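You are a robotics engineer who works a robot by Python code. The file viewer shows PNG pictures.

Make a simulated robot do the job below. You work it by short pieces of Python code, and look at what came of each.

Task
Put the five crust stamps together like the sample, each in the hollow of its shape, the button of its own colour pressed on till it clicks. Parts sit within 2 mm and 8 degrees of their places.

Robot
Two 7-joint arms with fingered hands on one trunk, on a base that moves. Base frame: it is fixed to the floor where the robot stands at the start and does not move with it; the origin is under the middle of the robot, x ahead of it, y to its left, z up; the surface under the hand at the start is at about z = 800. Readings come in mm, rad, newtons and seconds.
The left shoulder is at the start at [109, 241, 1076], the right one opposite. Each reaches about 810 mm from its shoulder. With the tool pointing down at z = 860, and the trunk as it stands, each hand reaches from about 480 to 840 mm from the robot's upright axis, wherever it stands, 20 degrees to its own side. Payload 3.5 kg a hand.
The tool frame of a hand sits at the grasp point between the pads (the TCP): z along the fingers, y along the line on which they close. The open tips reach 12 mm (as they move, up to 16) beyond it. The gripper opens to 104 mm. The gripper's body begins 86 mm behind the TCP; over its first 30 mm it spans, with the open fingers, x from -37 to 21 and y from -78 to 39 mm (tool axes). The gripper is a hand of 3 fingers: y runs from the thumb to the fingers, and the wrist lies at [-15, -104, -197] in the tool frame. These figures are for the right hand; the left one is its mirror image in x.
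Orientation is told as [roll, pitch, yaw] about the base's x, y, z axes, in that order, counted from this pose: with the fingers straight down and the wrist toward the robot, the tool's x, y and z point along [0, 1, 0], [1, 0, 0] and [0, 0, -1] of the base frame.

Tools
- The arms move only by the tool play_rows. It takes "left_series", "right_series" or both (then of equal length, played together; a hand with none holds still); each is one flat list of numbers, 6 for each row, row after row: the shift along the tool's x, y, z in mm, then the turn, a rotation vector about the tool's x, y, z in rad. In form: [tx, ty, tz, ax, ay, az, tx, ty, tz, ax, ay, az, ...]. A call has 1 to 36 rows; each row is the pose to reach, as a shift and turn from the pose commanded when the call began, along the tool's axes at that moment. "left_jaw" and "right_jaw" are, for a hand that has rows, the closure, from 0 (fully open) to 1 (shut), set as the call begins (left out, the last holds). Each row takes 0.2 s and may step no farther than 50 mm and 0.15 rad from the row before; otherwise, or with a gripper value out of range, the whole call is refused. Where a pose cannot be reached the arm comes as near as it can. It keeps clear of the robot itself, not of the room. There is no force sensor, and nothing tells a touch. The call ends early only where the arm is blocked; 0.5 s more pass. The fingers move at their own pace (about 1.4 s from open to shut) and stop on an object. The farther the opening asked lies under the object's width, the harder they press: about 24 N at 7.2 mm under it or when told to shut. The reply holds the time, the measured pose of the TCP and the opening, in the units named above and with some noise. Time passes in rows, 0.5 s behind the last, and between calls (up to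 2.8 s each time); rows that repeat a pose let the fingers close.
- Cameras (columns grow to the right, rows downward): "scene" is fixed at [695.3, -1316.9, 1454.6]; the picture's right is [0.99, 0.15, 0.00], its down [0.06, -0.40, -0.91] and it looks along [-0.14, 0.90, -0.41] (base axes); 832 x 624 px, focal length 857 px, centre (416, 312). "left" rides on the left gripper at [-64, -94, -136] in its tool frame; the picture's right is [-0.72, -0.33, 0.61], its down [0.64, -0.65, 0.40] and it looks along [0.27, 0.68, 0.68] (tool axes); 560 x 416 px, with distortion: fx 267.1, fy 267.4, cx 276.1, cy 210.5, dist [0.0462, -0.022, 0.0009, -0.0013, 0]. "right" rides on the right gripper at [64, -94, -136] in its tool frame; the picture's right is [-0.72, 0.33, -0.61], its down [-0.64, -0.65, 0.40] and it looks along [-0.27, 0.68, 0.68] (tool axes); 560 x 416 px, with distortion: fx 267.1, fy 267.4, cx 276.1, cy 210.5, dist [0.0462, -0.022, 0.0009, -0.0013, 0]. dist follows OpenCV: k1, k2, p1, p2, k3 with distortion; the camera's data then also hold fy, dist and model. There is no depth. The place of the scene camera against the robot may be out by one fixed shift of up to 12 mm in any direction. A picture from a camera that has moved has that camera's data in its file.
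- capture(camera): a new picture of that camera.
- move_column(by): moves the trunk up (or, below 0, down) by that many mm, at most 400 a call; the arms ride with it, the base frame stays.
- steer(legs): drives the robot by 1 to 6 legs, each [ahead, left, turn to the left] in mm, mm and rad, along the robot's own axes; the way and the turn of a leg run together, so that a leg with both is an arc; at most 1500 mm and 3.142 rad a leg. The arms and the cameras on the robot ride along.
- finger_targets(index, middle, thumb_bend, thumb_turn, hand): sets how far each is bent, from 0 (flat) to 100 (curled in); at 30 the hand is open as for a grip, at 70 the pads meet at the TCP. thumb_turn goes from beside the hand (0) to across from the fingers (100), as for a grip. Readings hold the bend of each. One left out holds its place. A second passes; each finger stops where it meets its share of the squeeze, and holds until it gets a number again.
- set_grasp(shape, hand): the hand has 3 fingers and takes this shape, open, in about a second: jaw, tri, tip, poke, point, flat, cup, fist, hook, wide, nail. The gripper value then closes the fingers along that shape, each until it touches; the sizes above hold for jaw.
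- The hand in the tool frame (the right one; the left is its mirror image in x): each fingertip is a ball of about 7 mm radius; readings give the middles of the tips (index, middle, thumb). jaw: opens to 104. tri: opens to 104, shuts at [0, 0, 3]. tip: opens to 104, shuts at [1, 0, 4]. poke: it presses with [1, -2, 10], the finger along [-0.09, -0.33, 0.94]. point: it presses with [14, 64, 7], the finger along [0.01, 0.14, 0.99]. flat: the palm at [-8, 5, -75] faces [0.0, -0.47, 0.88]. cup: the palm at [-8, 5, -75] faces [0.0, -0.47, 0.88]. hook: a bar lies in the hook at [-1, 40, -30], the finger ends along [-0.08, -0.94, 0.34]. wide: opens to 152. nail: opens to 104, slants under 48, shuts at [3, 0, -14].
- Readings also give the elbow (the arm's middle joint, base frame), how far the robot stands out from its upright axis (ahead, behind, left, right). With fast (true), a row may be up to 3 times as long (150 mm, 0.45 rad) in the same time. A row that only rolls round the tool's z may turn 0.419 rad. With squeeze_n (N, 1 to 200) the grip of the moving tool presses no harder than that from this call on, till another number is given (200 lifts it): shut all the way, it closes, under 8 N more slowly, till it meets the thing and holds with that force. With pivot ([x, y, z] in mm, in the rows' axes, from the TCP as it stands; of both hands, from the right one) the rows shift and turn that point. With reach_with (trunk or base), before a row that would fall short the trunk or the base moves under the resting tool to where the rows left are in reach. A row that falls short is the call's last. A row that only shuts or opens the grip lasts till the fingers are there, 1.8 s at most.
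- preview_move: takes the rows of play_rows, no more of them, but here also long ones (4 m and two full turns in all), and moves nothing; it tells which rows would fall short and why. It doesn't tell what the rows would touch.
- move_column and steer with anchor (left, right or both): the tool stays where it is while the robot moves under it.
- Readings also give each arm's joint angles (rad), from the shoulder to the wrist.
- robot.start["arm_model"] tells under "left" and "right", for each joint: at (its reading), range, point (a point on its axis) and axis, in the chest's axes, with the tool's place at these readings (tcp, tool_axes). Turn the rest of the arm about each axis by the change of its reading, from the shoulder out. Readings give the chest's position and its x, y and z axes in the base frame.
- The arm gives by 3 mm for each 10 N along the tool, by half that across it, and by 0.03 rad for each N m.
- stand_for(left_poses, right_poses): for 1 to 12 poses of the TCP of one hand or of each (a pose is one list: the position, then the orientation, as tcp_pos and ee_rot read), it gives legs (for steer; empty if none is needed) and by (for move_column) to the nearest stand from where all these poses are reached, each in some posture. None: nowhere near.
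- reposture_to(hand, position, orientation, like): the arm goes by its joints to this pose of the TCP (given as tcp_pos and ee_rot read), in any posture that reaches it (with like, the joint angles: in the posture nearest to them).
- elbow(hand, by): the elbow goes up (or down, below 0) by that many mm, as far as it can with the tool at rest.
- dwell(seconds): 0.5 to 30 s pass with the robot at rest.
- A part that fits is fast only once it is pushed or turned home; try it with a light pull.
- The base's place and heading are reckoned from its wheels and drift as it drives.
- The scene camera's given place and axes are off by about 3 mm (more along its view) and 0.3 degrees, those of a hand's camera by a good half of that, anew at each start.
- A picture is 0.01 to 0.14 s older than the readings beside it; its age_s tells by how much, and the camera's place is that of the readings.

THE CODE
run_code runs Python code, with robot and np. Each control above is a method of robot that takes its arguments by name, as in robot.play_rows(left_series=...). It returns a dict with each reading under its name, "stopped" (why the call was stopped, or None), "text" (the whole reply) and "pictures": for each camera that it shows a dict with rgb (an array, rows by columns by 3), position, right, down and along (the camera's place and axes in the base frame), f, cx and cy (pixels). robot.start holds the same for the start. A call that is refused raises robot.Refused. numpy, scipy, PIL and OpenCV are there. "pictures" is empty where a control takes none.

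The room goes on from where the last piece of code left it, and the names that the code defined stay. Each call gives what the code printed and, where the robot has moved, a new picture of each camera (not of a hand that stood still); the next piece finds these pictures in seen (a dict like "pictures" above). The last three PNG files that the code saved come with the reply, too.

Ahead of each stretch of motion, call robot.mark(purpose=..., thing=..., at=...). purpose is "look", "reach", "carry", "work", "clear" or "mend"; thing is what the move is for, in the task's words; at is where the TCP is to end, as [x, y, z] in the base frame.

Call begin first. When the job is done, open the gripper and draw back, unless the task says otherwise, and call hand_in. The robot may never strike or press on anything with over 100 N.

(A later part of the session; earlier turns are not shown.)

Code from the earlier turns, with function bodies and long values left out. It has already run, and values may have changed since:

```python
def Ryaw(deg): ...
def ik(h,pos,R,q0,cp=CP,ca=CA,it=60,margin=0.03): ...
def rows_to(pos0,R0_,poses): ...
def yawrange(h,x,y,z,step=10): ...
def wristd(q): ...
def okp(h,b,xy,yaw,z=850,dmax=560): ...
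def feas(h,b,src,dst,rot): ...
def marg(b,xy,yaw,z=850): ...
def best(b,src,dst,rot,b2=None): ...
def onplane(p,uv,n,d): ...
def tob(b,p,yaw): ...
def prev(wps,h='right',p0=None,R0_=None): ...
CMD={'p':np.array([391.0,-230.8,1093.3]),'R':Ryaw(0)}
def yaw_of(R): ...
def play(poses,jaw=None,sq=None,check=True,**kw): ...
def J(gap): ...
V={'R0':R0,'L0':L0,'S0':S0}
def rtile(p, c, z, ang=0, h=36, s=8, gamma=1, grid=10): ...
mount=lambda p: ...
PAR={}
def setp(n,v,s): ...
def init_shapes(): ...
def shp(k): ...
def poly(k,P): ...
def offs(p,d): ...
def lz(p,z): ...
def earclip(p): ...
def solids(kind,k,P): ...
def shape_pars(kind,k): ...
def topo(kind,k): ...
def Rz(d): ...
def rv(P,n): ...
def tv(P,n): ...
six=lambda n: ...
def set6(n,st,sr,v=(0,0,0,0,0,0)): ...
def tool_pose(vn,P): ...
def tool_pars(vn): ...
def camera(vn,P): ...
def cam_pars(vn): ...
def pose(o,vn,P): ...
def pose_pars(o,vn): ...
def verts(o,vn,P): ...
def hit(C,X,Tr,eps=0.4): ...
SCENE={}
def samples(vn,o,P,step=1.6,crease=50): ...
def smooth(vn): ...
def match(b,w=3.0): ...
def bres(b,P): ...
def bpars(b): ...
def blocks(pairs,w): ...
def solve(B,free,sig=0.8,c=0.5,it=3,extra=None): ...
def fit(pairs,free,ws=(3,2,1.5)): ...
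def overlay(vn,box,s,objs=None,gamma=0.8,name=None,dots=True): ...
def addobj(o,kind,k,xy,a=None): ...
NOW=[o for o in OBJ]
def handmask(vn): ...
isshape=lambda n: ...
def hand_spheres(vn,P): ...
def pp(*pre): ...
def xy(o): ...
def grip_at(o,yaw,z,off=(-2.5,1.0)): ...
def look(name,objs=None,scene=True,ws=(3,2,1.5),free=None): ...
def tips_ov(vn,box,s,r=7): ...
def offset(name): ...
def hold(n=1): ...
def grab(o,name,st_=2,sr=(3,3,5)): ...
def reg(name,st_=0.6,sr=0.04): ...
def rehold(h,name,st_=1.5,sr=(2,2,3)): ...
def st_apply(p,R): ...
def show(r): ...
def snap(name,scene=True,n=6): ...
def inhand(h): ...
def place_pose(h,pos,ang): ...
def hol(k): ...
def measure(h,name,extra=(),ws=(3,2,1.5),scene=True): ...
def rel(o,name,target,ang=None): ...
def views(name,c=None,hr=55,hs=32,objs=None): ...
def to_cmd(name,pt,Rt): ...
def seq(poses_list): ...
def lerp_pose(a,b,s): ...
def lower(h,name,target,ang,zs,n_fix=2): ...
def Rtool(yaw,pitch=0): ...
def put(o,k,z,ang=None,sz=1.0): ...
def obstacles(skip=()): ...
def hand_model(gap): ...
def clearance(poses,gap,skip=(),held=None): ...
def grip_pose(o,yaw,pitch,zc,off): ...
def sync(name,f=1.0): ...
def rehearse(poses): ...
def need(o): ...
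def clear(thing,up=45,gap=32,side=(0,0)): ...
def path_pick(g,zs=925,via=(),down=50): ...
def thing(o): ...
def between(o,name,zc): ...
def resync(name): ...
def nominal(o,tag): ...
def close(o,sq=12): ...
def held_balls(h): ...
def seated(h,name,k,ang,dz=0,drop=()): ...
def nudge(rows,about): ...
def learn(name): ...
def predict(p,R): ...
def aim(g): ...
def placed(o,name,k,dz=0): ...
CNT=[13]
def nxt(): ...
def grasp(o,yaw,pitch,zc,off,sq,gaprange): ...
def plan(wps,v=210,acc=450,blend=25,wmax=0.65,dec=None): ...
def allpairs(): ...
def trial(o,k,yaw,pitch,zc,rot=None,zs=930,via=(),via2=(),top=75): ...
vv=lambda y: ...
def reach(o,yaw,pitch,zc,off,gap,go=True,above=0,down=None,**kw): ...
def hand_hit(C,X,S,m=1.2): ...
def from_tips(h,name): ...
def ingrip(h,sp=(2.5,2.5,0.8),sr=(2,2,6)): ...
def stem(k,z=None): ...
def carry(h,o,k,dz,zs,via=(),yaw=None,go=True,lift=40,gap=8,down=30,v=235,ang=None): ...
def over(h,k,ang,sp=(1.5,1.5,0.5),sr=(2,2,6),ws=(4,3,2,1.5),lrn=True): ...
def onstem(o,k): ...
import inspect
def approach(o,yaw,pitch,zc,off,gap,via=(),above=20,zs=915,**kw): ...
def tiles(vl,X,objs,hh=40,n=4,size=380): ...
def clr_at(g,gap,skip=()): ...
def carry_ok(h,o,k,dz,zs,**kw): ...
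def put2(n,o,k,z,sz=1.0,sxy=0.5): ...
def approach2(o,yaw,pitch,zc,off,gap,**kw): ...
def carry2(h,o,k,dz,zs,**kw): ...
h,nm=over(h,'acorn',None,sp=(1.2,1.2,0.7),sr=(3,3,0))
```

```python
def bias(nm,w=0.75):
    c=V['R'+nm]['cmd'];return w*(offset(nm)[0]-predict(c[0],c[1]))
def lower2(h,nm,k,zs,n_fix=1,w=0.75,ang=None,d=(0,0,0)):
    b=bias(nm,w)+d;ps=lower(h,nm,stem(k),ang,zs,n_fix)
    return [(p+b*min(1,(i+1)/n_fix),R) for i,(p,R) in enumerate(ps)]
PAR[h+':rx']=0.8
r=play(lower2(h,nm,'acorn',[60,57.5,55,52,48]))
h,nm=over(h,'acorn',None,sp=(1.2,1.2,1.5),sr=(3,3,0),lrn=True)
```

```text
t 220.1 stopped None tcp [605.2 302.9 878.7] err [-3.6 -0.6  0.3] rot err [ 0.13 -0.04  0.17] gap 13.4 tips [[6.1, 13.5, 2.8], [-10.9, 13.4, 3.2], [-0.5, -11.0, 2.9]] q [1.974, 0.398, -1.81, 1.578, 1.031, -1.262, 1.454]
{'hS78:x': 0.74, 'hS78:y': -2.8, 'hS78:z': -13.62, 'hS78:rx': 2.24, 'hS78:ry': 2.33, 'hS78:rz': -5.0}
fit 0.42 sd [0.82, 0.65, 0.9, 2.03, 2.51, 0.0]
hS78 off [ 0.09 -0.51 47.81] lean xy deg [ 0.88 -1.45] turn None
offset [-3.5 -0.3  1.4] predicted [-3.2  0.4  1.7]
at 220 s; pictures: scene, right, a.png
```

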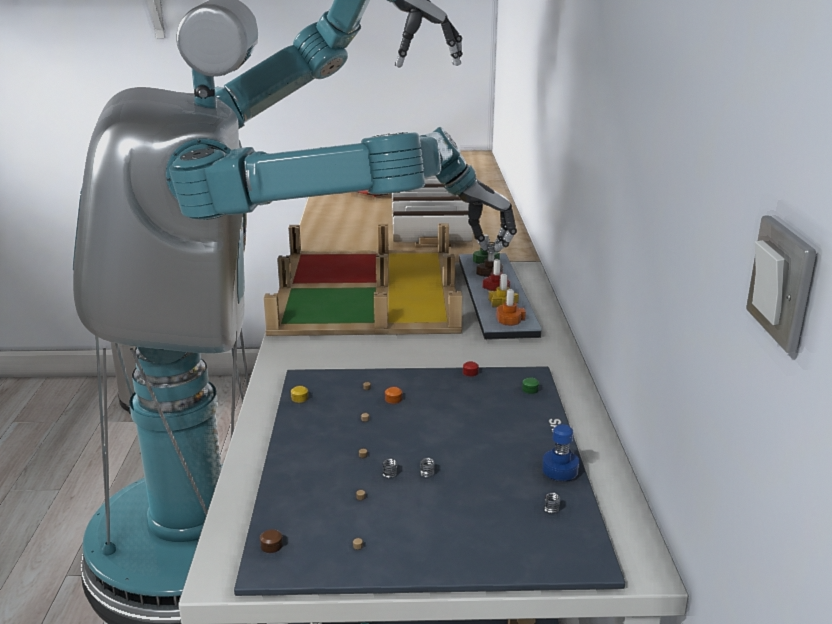

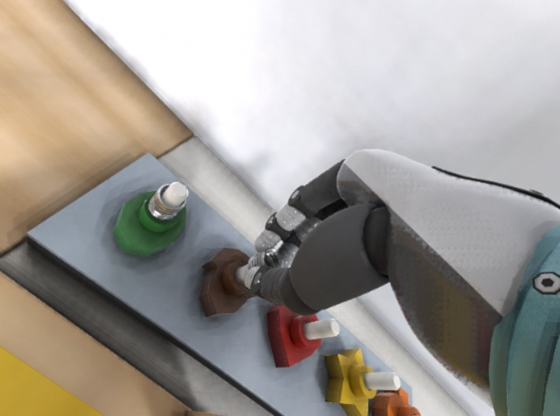

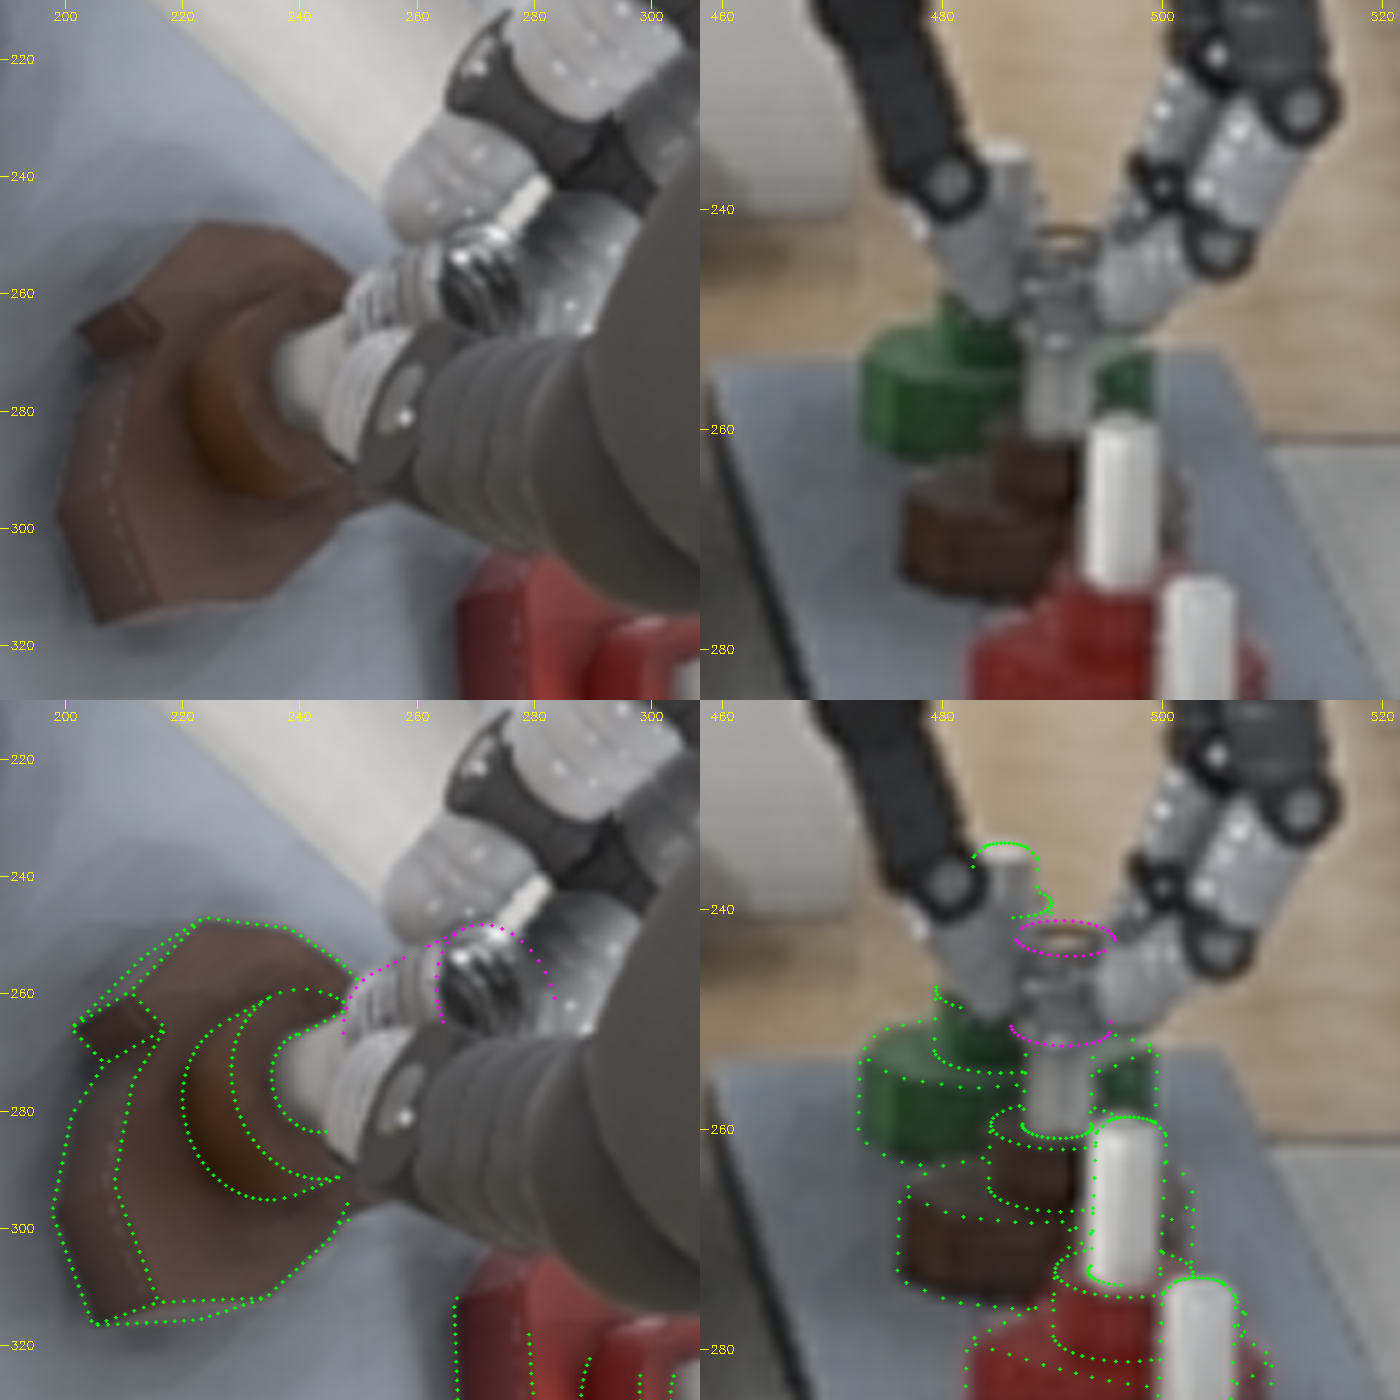

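```python
def finish_spring(h,nm,k,gap=38):
    PAR[h+':rx']=0.8;PAR[h+':ry']=1.8
    r=play(lower2(h,nm,k,[43.5,38,33.5,30.3,28.8]))
    h,nm=over(h,k,None,sp=(1.2,1.2,1.5),sr=(3,3,0),lrn=False)
    z=pose(h,'R'+nm,PAR)[0][2]-PAR['ztray'];assert z<31,z
    put2('tS'+k,'S0',k,28.8);r=clear('spring',up=40,gap=gap);placed('tS'+k,nxt(),k,dz=28.8)
finish_spring(h,nm,'acorn',gap=36)
```

```text
t 221.4 stopped None tcp [605.1 303.9 860.1] err [-3.5  0.3  0.9] rot err [ 0.39 -0.03  0.17] gap 13.1 tips [[6.1, 13.5, 2.8], [-10.9, 13.4, 3.2], [-0.5, -11.0, 2.9]] q [1.939, 0.391, -1.82, 1.571, 0.995, -1.244, 1.475]
{'hS79:x': 1.07, 'hS79:y': -2.53, 'hS79:z': -13.42, 'hS79:rx': 1.77, 'hS79:ry': 2.0, 'hS79:rz': -5.0}
fit 0.45 sd [0.81, 0.55, 0.95, 2.46, 2.72, 0.0]
hS79 off [ 0.34  0.77 29.68] lean xy deg [ 0.49 -1.09] turn None
offset [-3.2  0.6  2.3]
t 223.8 stopped None tcp [605.4 306.  900. ] err [-3.1  2.4  0.8] rot err [ 0.39 -0.03  0.17] gap 34.5 tips [[6.2, 25.0, 3.5], [-10.9, 24.9, 2.7], [-1.0, -26.0, 2.9]] q [2.018, 0.394, -1.796, 1.569, 1.08, -1.279, 1.426]
fit 0.4 tool [606.3 304.8 901.1] minus cmd [-2.3  1.3  1.9] rpy [-0.48 -1.82 15.3 ]
{'v80:x': -0.67, 'v80:y': -1.03, 'v80:z': 0.59, 'v80:rx': -0.02, 'v80:ry': -0.01, 'v80:rz': 0.02}
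{'tSacorn:x': 607.48, 'tSacorn:y': 301.6, 'tSacorn:z': 847.5, 'tSacorn:rx': -0.26, 'tSacorn:ry': 0.09, 'tSacorn:rz': 0.0}
fit 0.4 sd [0.38, 0.32, 0.66, 0.94, 0.97, 0.0]
tSacorn off [0.07 0.49 0.26] lean xy deg [0.09 0.26] turn -12.48
offset [-2.3  1.2  1.9] predicted [-3.3  0.4  1.6]
at 224 s; pictures: scene, right, a.png
```

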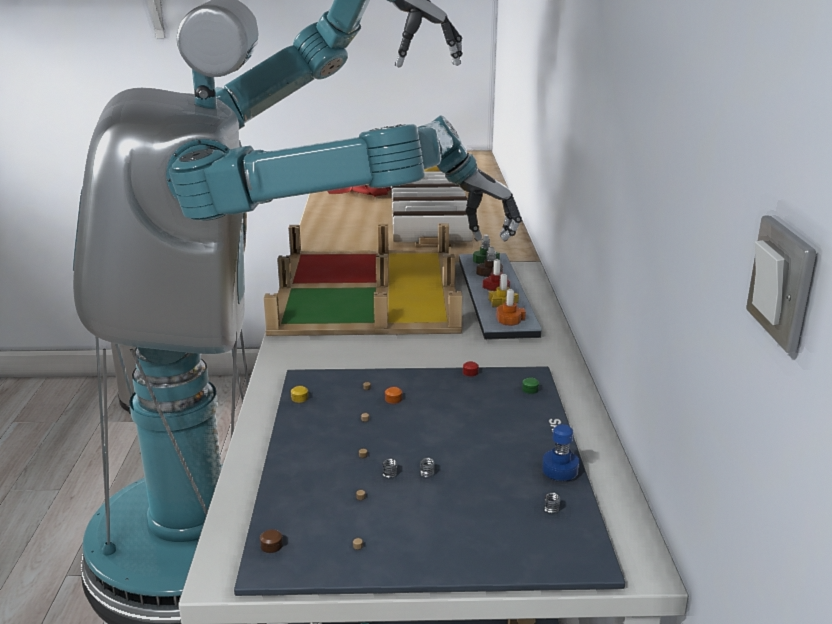

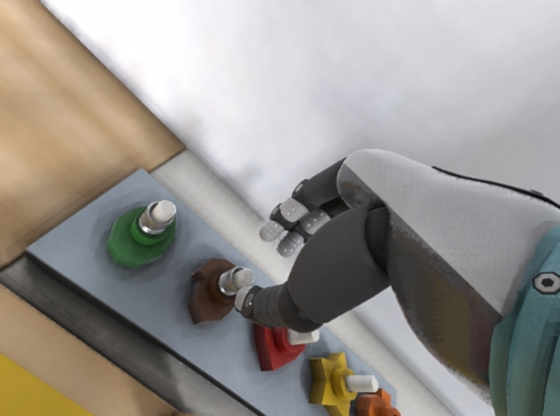

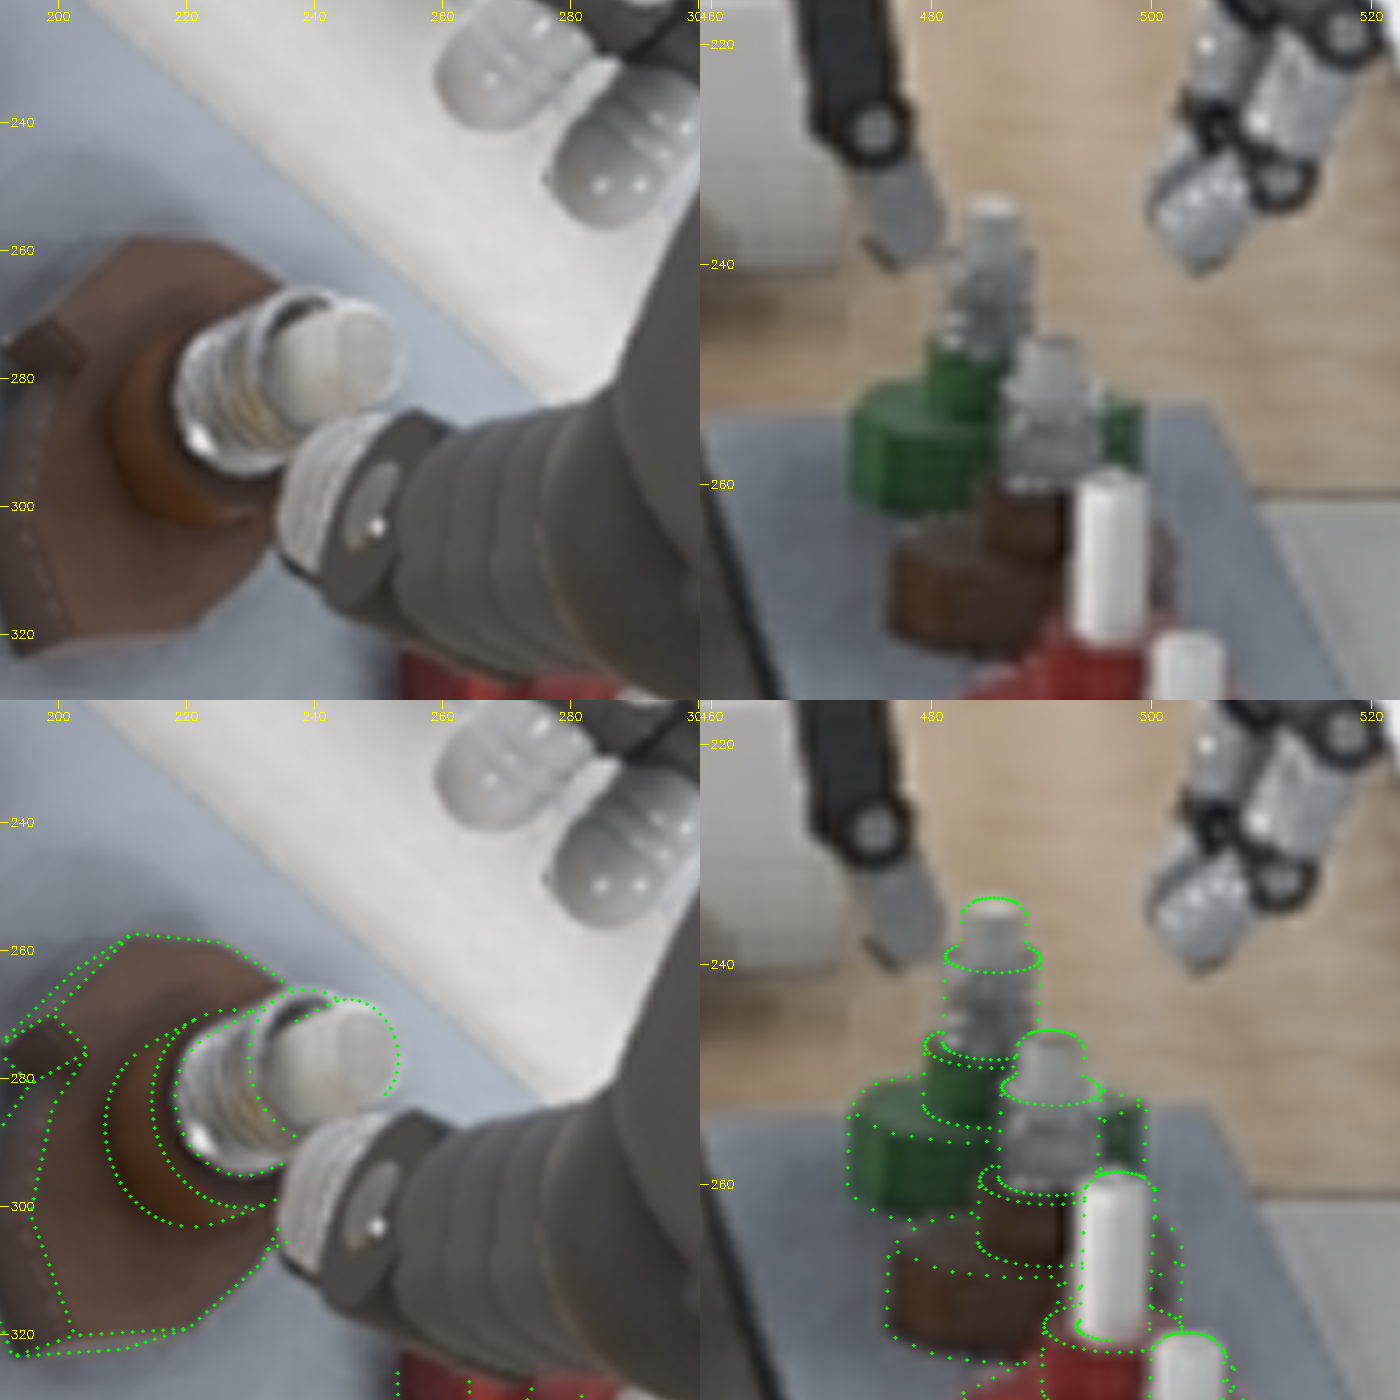

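```python
r=approach2('S3',-30,-2,10.3,(-1.8,-1.0),36,above=22)
```

```text
23 [('S3', 14), ('tPacorn', 22), ('S2', 23), ('frame', 25)]
t 228.7 stopped None tcp [ 575.7 -388.6  847.9] err [-3.4  1.8  2. ] rot err [-0.29  0.22 -0.03] gap 34.5 tips [[6.2, 25.0, 3.5], [-10.9, 24.9, 2.7], [-1.0, -26.0, 2.9]] q [2.281, 2.032, -1.92, 1.674, 0.972, -1.107, 0.674]
fit 0.36 tool [ 575.7 -389.6  847.4] minus cmd [-3.4  0.8  1.4] rpy [ -0.41  -1.92 -29.95]
{'v81:x': -0.72, 'v81:y': -0.35, 'v81:z': 0.29, 'v81:rx': -0.0, 'v81:ry': 0.0, 'v81:rz': -0.01}
moved [ 0.02 -0.02]
{'S3:x': 574.99, 'S3:y': -392.13}
at 229 s; pictures: scene, right, a.png
```

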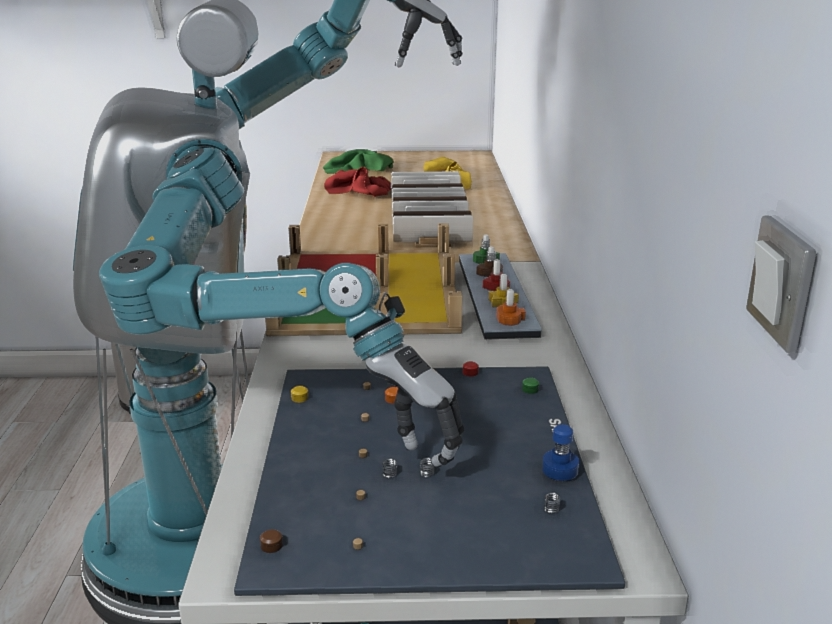

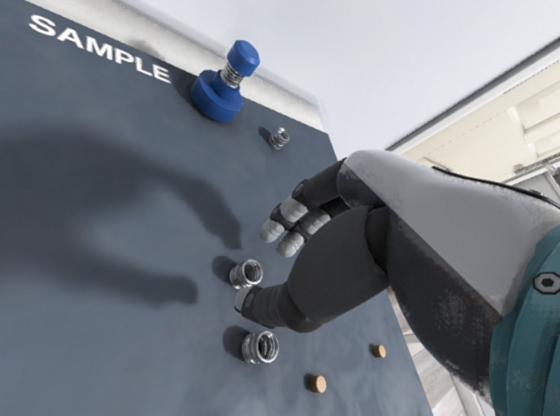

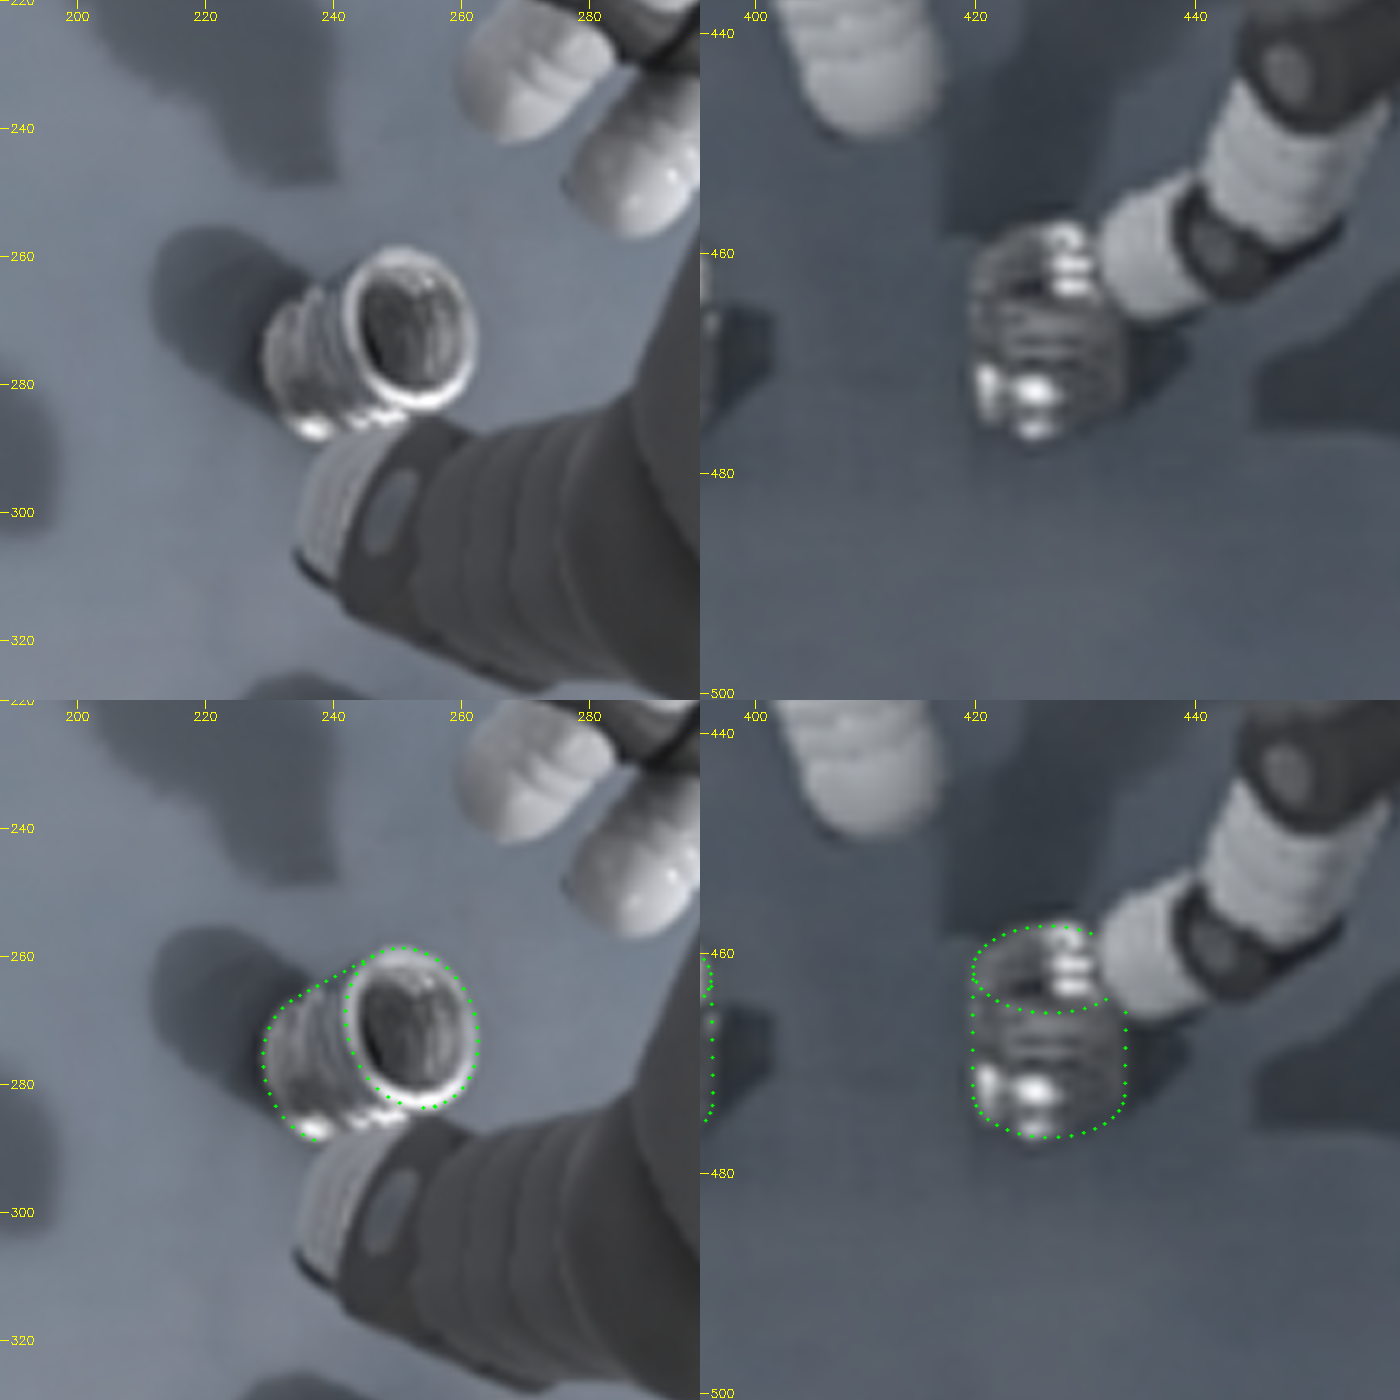

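```python
src=inspect.getsource(grasp).replace("d=offset(name)[0];","d=offset(name)[0]-bias(name,0.65);")
exec(src)
h=grasp('S3',-30,-2,10.3,(-1.8,-1.0),8,(6,20))
h=ingrip(h,sr=(2,2,0));learn(str(CNT[0]))
```

```text
fit 0.37 tool [ 575.7 -389.6  847.4] minus cmd [-3.4  0.8  1.4] rpy [ -0.41  -1.92 -29.95]
{'v82:x': -0.71, 'v82:y': -0.35, 'v82:z': 0.3, 'v82:rx': -0.0, 'v82:ry': 0.0, 'v82:rz': -0.01}
offset [-3.4  0.8  1.4] predicted [-2.5 -0.6  0.4]
moved [-0.  0.]
{'S3:x': 574.99, 'S3:y': -392.13}
t 229.8 stopped None tcp [ 576.6 -391.   824.5] err [-3.  0.  1.] rot err [-0.29  0.22 -0.03] gap 34.5 tips [[6.2, 25.0, 3.5], [-10.9, 24.9, 2.7], [-1.0, -26.0, 2.9]] q [2.271, 2.028, -1.988, 1.651, 0.956, -1.03, 0.702]
t 231.2 stopped None tcp [ 576.6 -391.   824.8] err [-3.   0.   1.3] rot err [-0.29  0.22 -0.03] gap 7.8 tips [[6.9, 8.4, 3.4], [-11.8, 9.0, 4.0], [-0.3, -17.2, 3.1]] q [2.271, 2.028, -1.986, 1.651, 0.956, -1.031, 0.702]
fit 0.36 tool [ 576.7 -391.3  824.9] minus cmd [-2.8 -0.2  1.4] rpy [ -0.33  -1.96 -29.95]
{'v83:x': -0.97, 'v83:y': -0.28, 'v83:z': -0.06, 'v83:rx': 0.0, 'v83:ry': 0.0, 'v83:rz': -0.02}
axis from tips [-2.8 -2.7]
{'hS83:x': -4.32, 'hS83:y': -3.09, 'hS83:z': -13.78, 'hS83:rx': 0.21, 'hS83:ry': 1.5, 'hS83:rz': 30.0}
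fit 0.37 sd [0.66, 0.48, 0.5, 1.47, 1.76, 0.0]
offset [-2.8 -0.2  1.4] predicted [-2.6 -0.4  0.6]
at 231 s; pictures: scene, right, a.png
```

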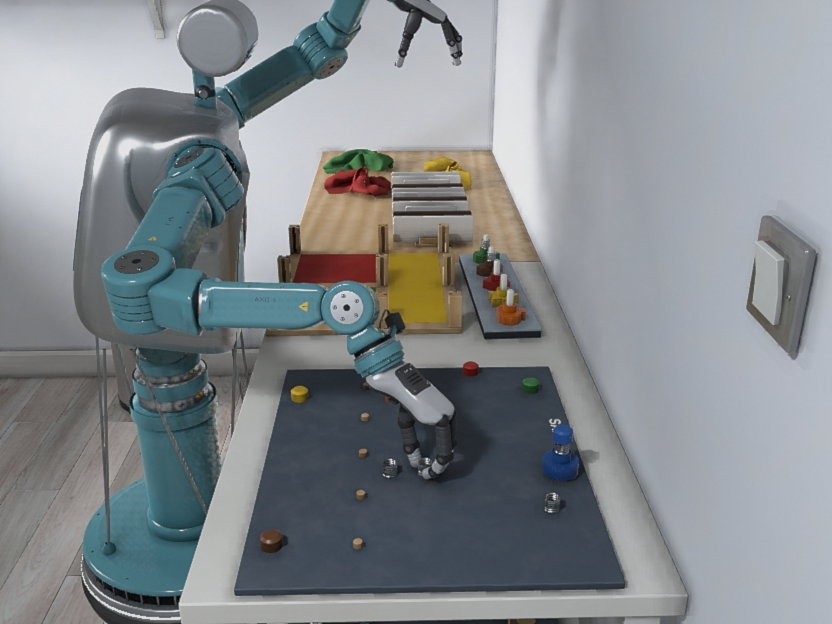

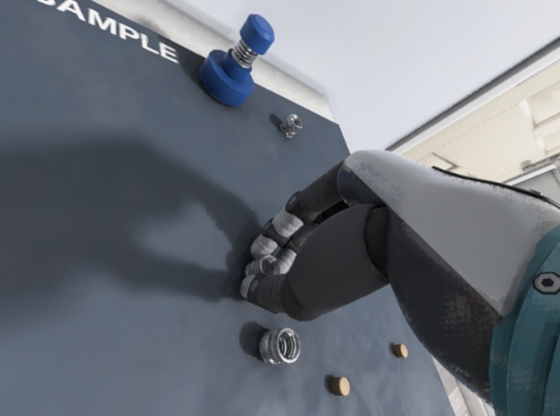

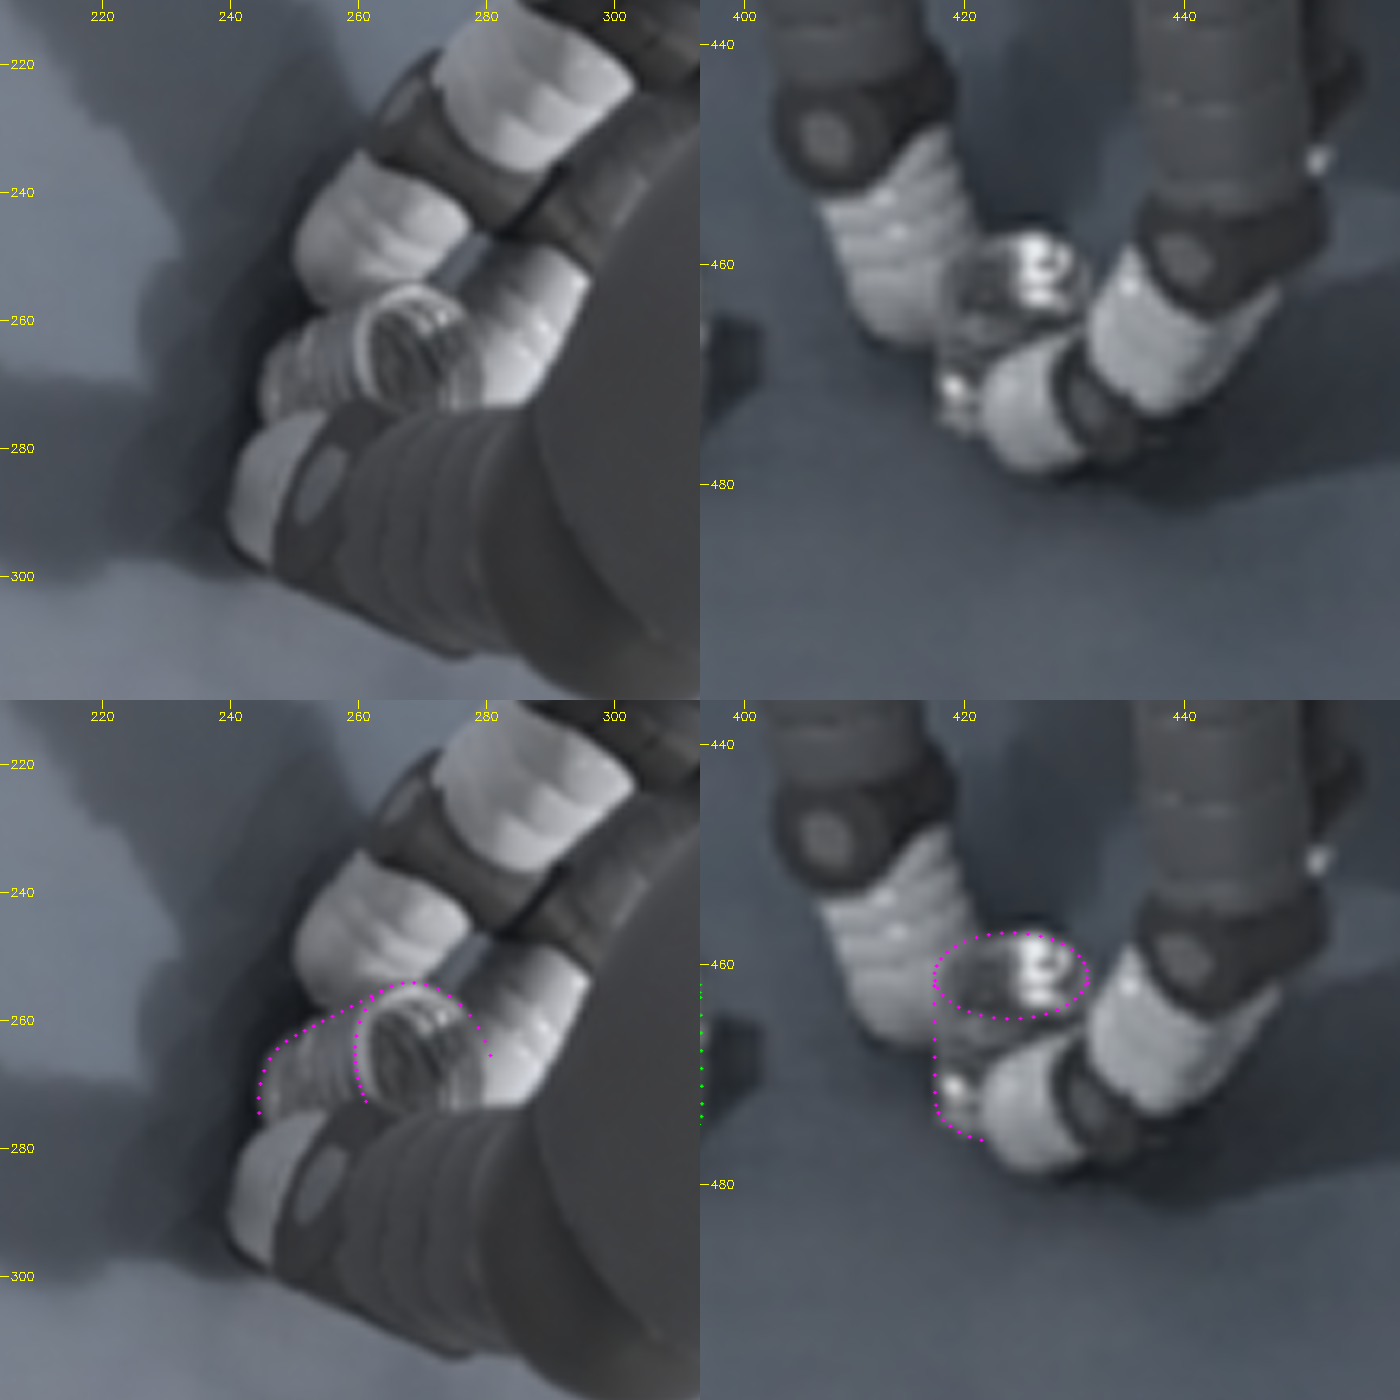

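```python
ang=carry2(h,'S3','heart',62,912,gap=14,yaw=5,sq=6,down=20,pre=(0.5,))
h,nm=over(h,'heart',None,sp=(1.5,1.5,0.7),sr=(3,3,0))
```

```text
24 place yaw 5 [('S2', 19), ('frame', 28), ('tPstar', 31), ('tPpumpkin', 36)]
t 236.5 stopped None tcp [629.1 232.3 892.6] err [-1.8 -0.2 -0. ] rot err [ 0.14 -0.15 -0.02] gap 7.9 tips [[6.6, 9.7, 5.3], [-11.1, 10.3, 4.8], [-0.9, -14.9, 3.5]] q [2.03, 0.56, -1.833, 1.679, 1.049, -1.337, 1.538]
{'hS84:x': -3.28, 'hS84:y': -3.69, 'hS84:z': -13.58, 'hS84:rx': 0.85, 'hS84:ry': 2.68, 'hS84:rz': 30.0}
fit 0.37 sd [0.75, 0.6, 0.57, 2.0, 2.39, 0.0]
hS84 off [ 2.13 -0.57 61.46] lean xy deg [ 1.03 -0.43] turn None
offset [-2.   0.3  1. ] predicted [-3.   0.4  1.7]
at 237 s; pictures: scene, right, a.png
```

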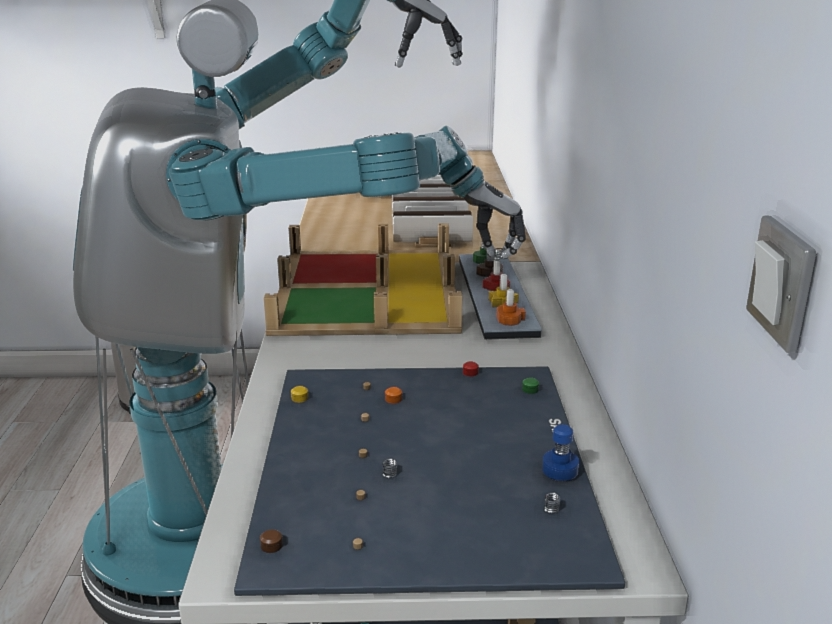

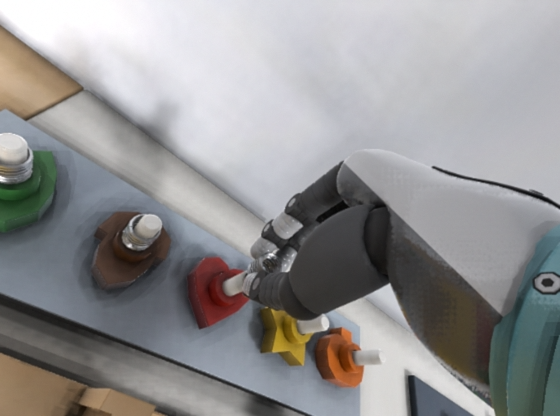

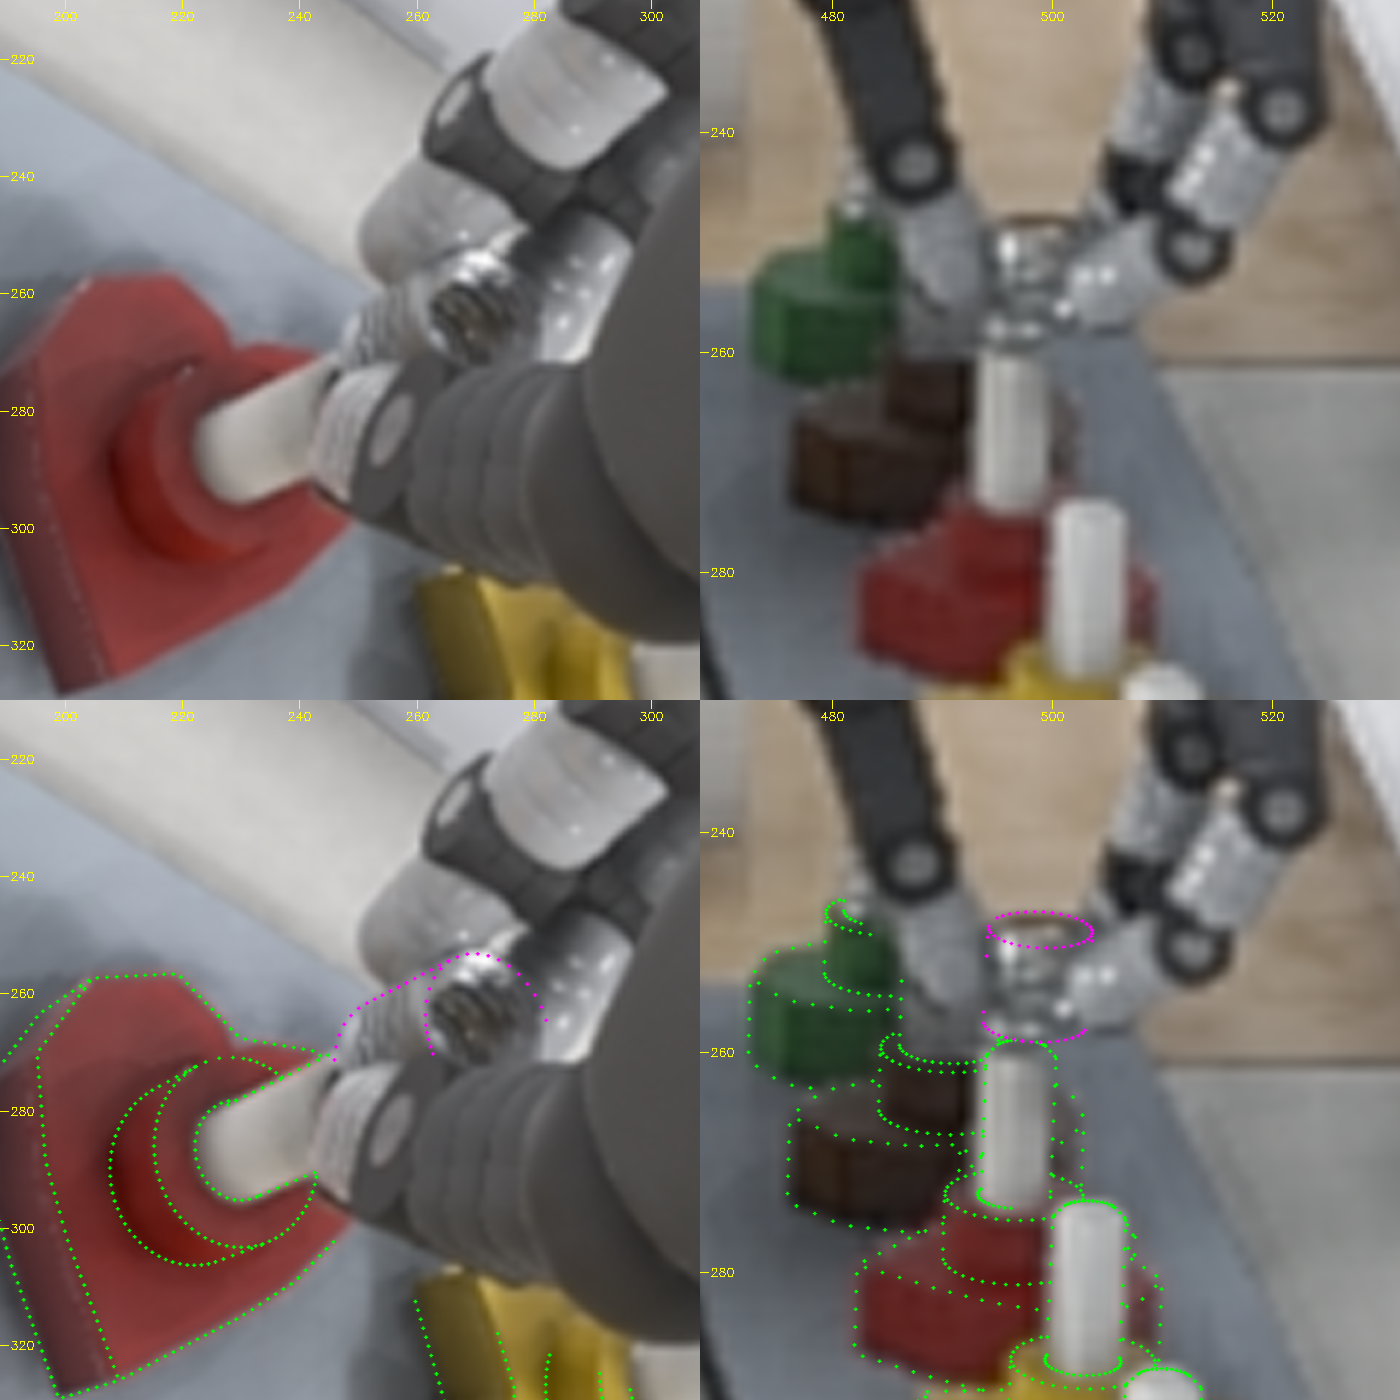

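```python
KS=['leaf','acorn','heart','star','pumpkin']
def refit_tray(names,objs=('tP','tC'),scene=True):
    old={k:stem(k) for k in KS}
    pairs=[('R'+n,o) for n in names for o in SCENE['R'+n] if o[0] in 'th' or o=='tray']
    if scene: pairs+=[('S'+n,o) for n in names[-3:] for o in SCENE['S'+n] if o[:2] in objs]
    fr=lambda n:any(n.startswith('v'+m+':') for m in names) or (n[:2] in objs and n.split(':')[-1] in ('x','y'))
    r,B=fit(pairs,fr,(2,1.5));print(r)
    for k in KS: print(k,'stem',stem(k)[:2].round(2),'moved',(stem(k)-old[k])[:2].round(2),'vs hollow',(stem(k)-hol(k))[:2].round(2),'cutter-stem',(pose('tC'+k,None,PAR)[0]-stem(k)).round(2))
print([o for o in NOW])
refit_tray(['66','70','73','77','78','80','84'])
rel(h,nm,stem('heart'))
```

```text
['Bleaf', 'Bacorn', 'Bheart', 'Bstar', 'Bpumpkin', 'S2', 'S4', 'G0', 'G1', 'G2', 'G3', 'G4', 'tPpumpkin', 'tPleaf', 'tPacorn', 'tPheart', 'tPstar', 'tCleaf', 'tCacorn', 'tCheart', 'tCstar', 'tCpumpkin', 'tSleaf', 'tSacorn']
0.31
leaf stem [591.65 372.64] moved [-0.04 -0.  ] vs hollow [ 0.23 -0.73] cutter-stem [ 0.26 -0.17 -0.39]
acorn stem [607.46 300.72] moved [ 0.28 -0.49] vs hollow [ 0.04 -0.39] cutter-stem [-0.28  0.1  -0.03]
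heart stem [623.29 229.59] moved [-0.91  0.22] vs hollow [-0.12  0.72] cutter-stem [0.68 0.23 0.24]
star stem [640.33 155.88] moved [ 0.21 -0.15] vs hollow [ 0.92 -0.74] cutter-stem [-0.13 -0.24  0.47]
pumpkin stem [655.79  84.48] moved [-0.13 -0.14] vs hollow [0.39 0.11] cutter-stem [0.23 0.53 0.06]
hS84 off [ 3.06 -0.95 61.4 ] lean xy deg [ 1.03 -0.44] turn None
at 237 s; pictures: none, as the robot has not moved
```

```python
PAR[h+':rx']=0.5;PAR[h+':ry']=2.2
r=play(lower2(h,nm,'heart',[61,59.5,57.5,55,52,48],n_fix=2,w=0.6))
h,nm=over(h,'heart',None,sp=(1.2,1.2,1.5),sr=(3,3,0),lrn=True)
```

```text
t 238.2 stopped None tcp [626.2 233.7 880.4] err [-2.1  0.4  1.6] rot err [ 0.33 -0.2  -0.01] gap 7.9 tips [[6.6, 9.7, 5.3], [-11.1, 10.3, 4.8], [-0.9, -14.9, 3.5]] q [2.023, 0.557, -1.864, 1.702, 1.021, -1.319, 1.581]
{'hS85:x': -3.07, 'hS85:y': -3.72, 'hS85:z': -13.19, 'hS85:rx': 1.22, 'hS85:ry': 2.9, 'hS85:rz': 30.0}
fit 0.37 sd [0.81, 0.58, 0.86, 1.88, 2.44, 0.0]
hS85 off [-3.000e-02 -8.800e-01  4.913e+01] lean xy deg [ 0.75 -0.97] turn None
offset [-2.8 -0.6  2.1] predicted [-2.9  0.4  1.6]
at 238 s; pictures: scene, right, a.png
```

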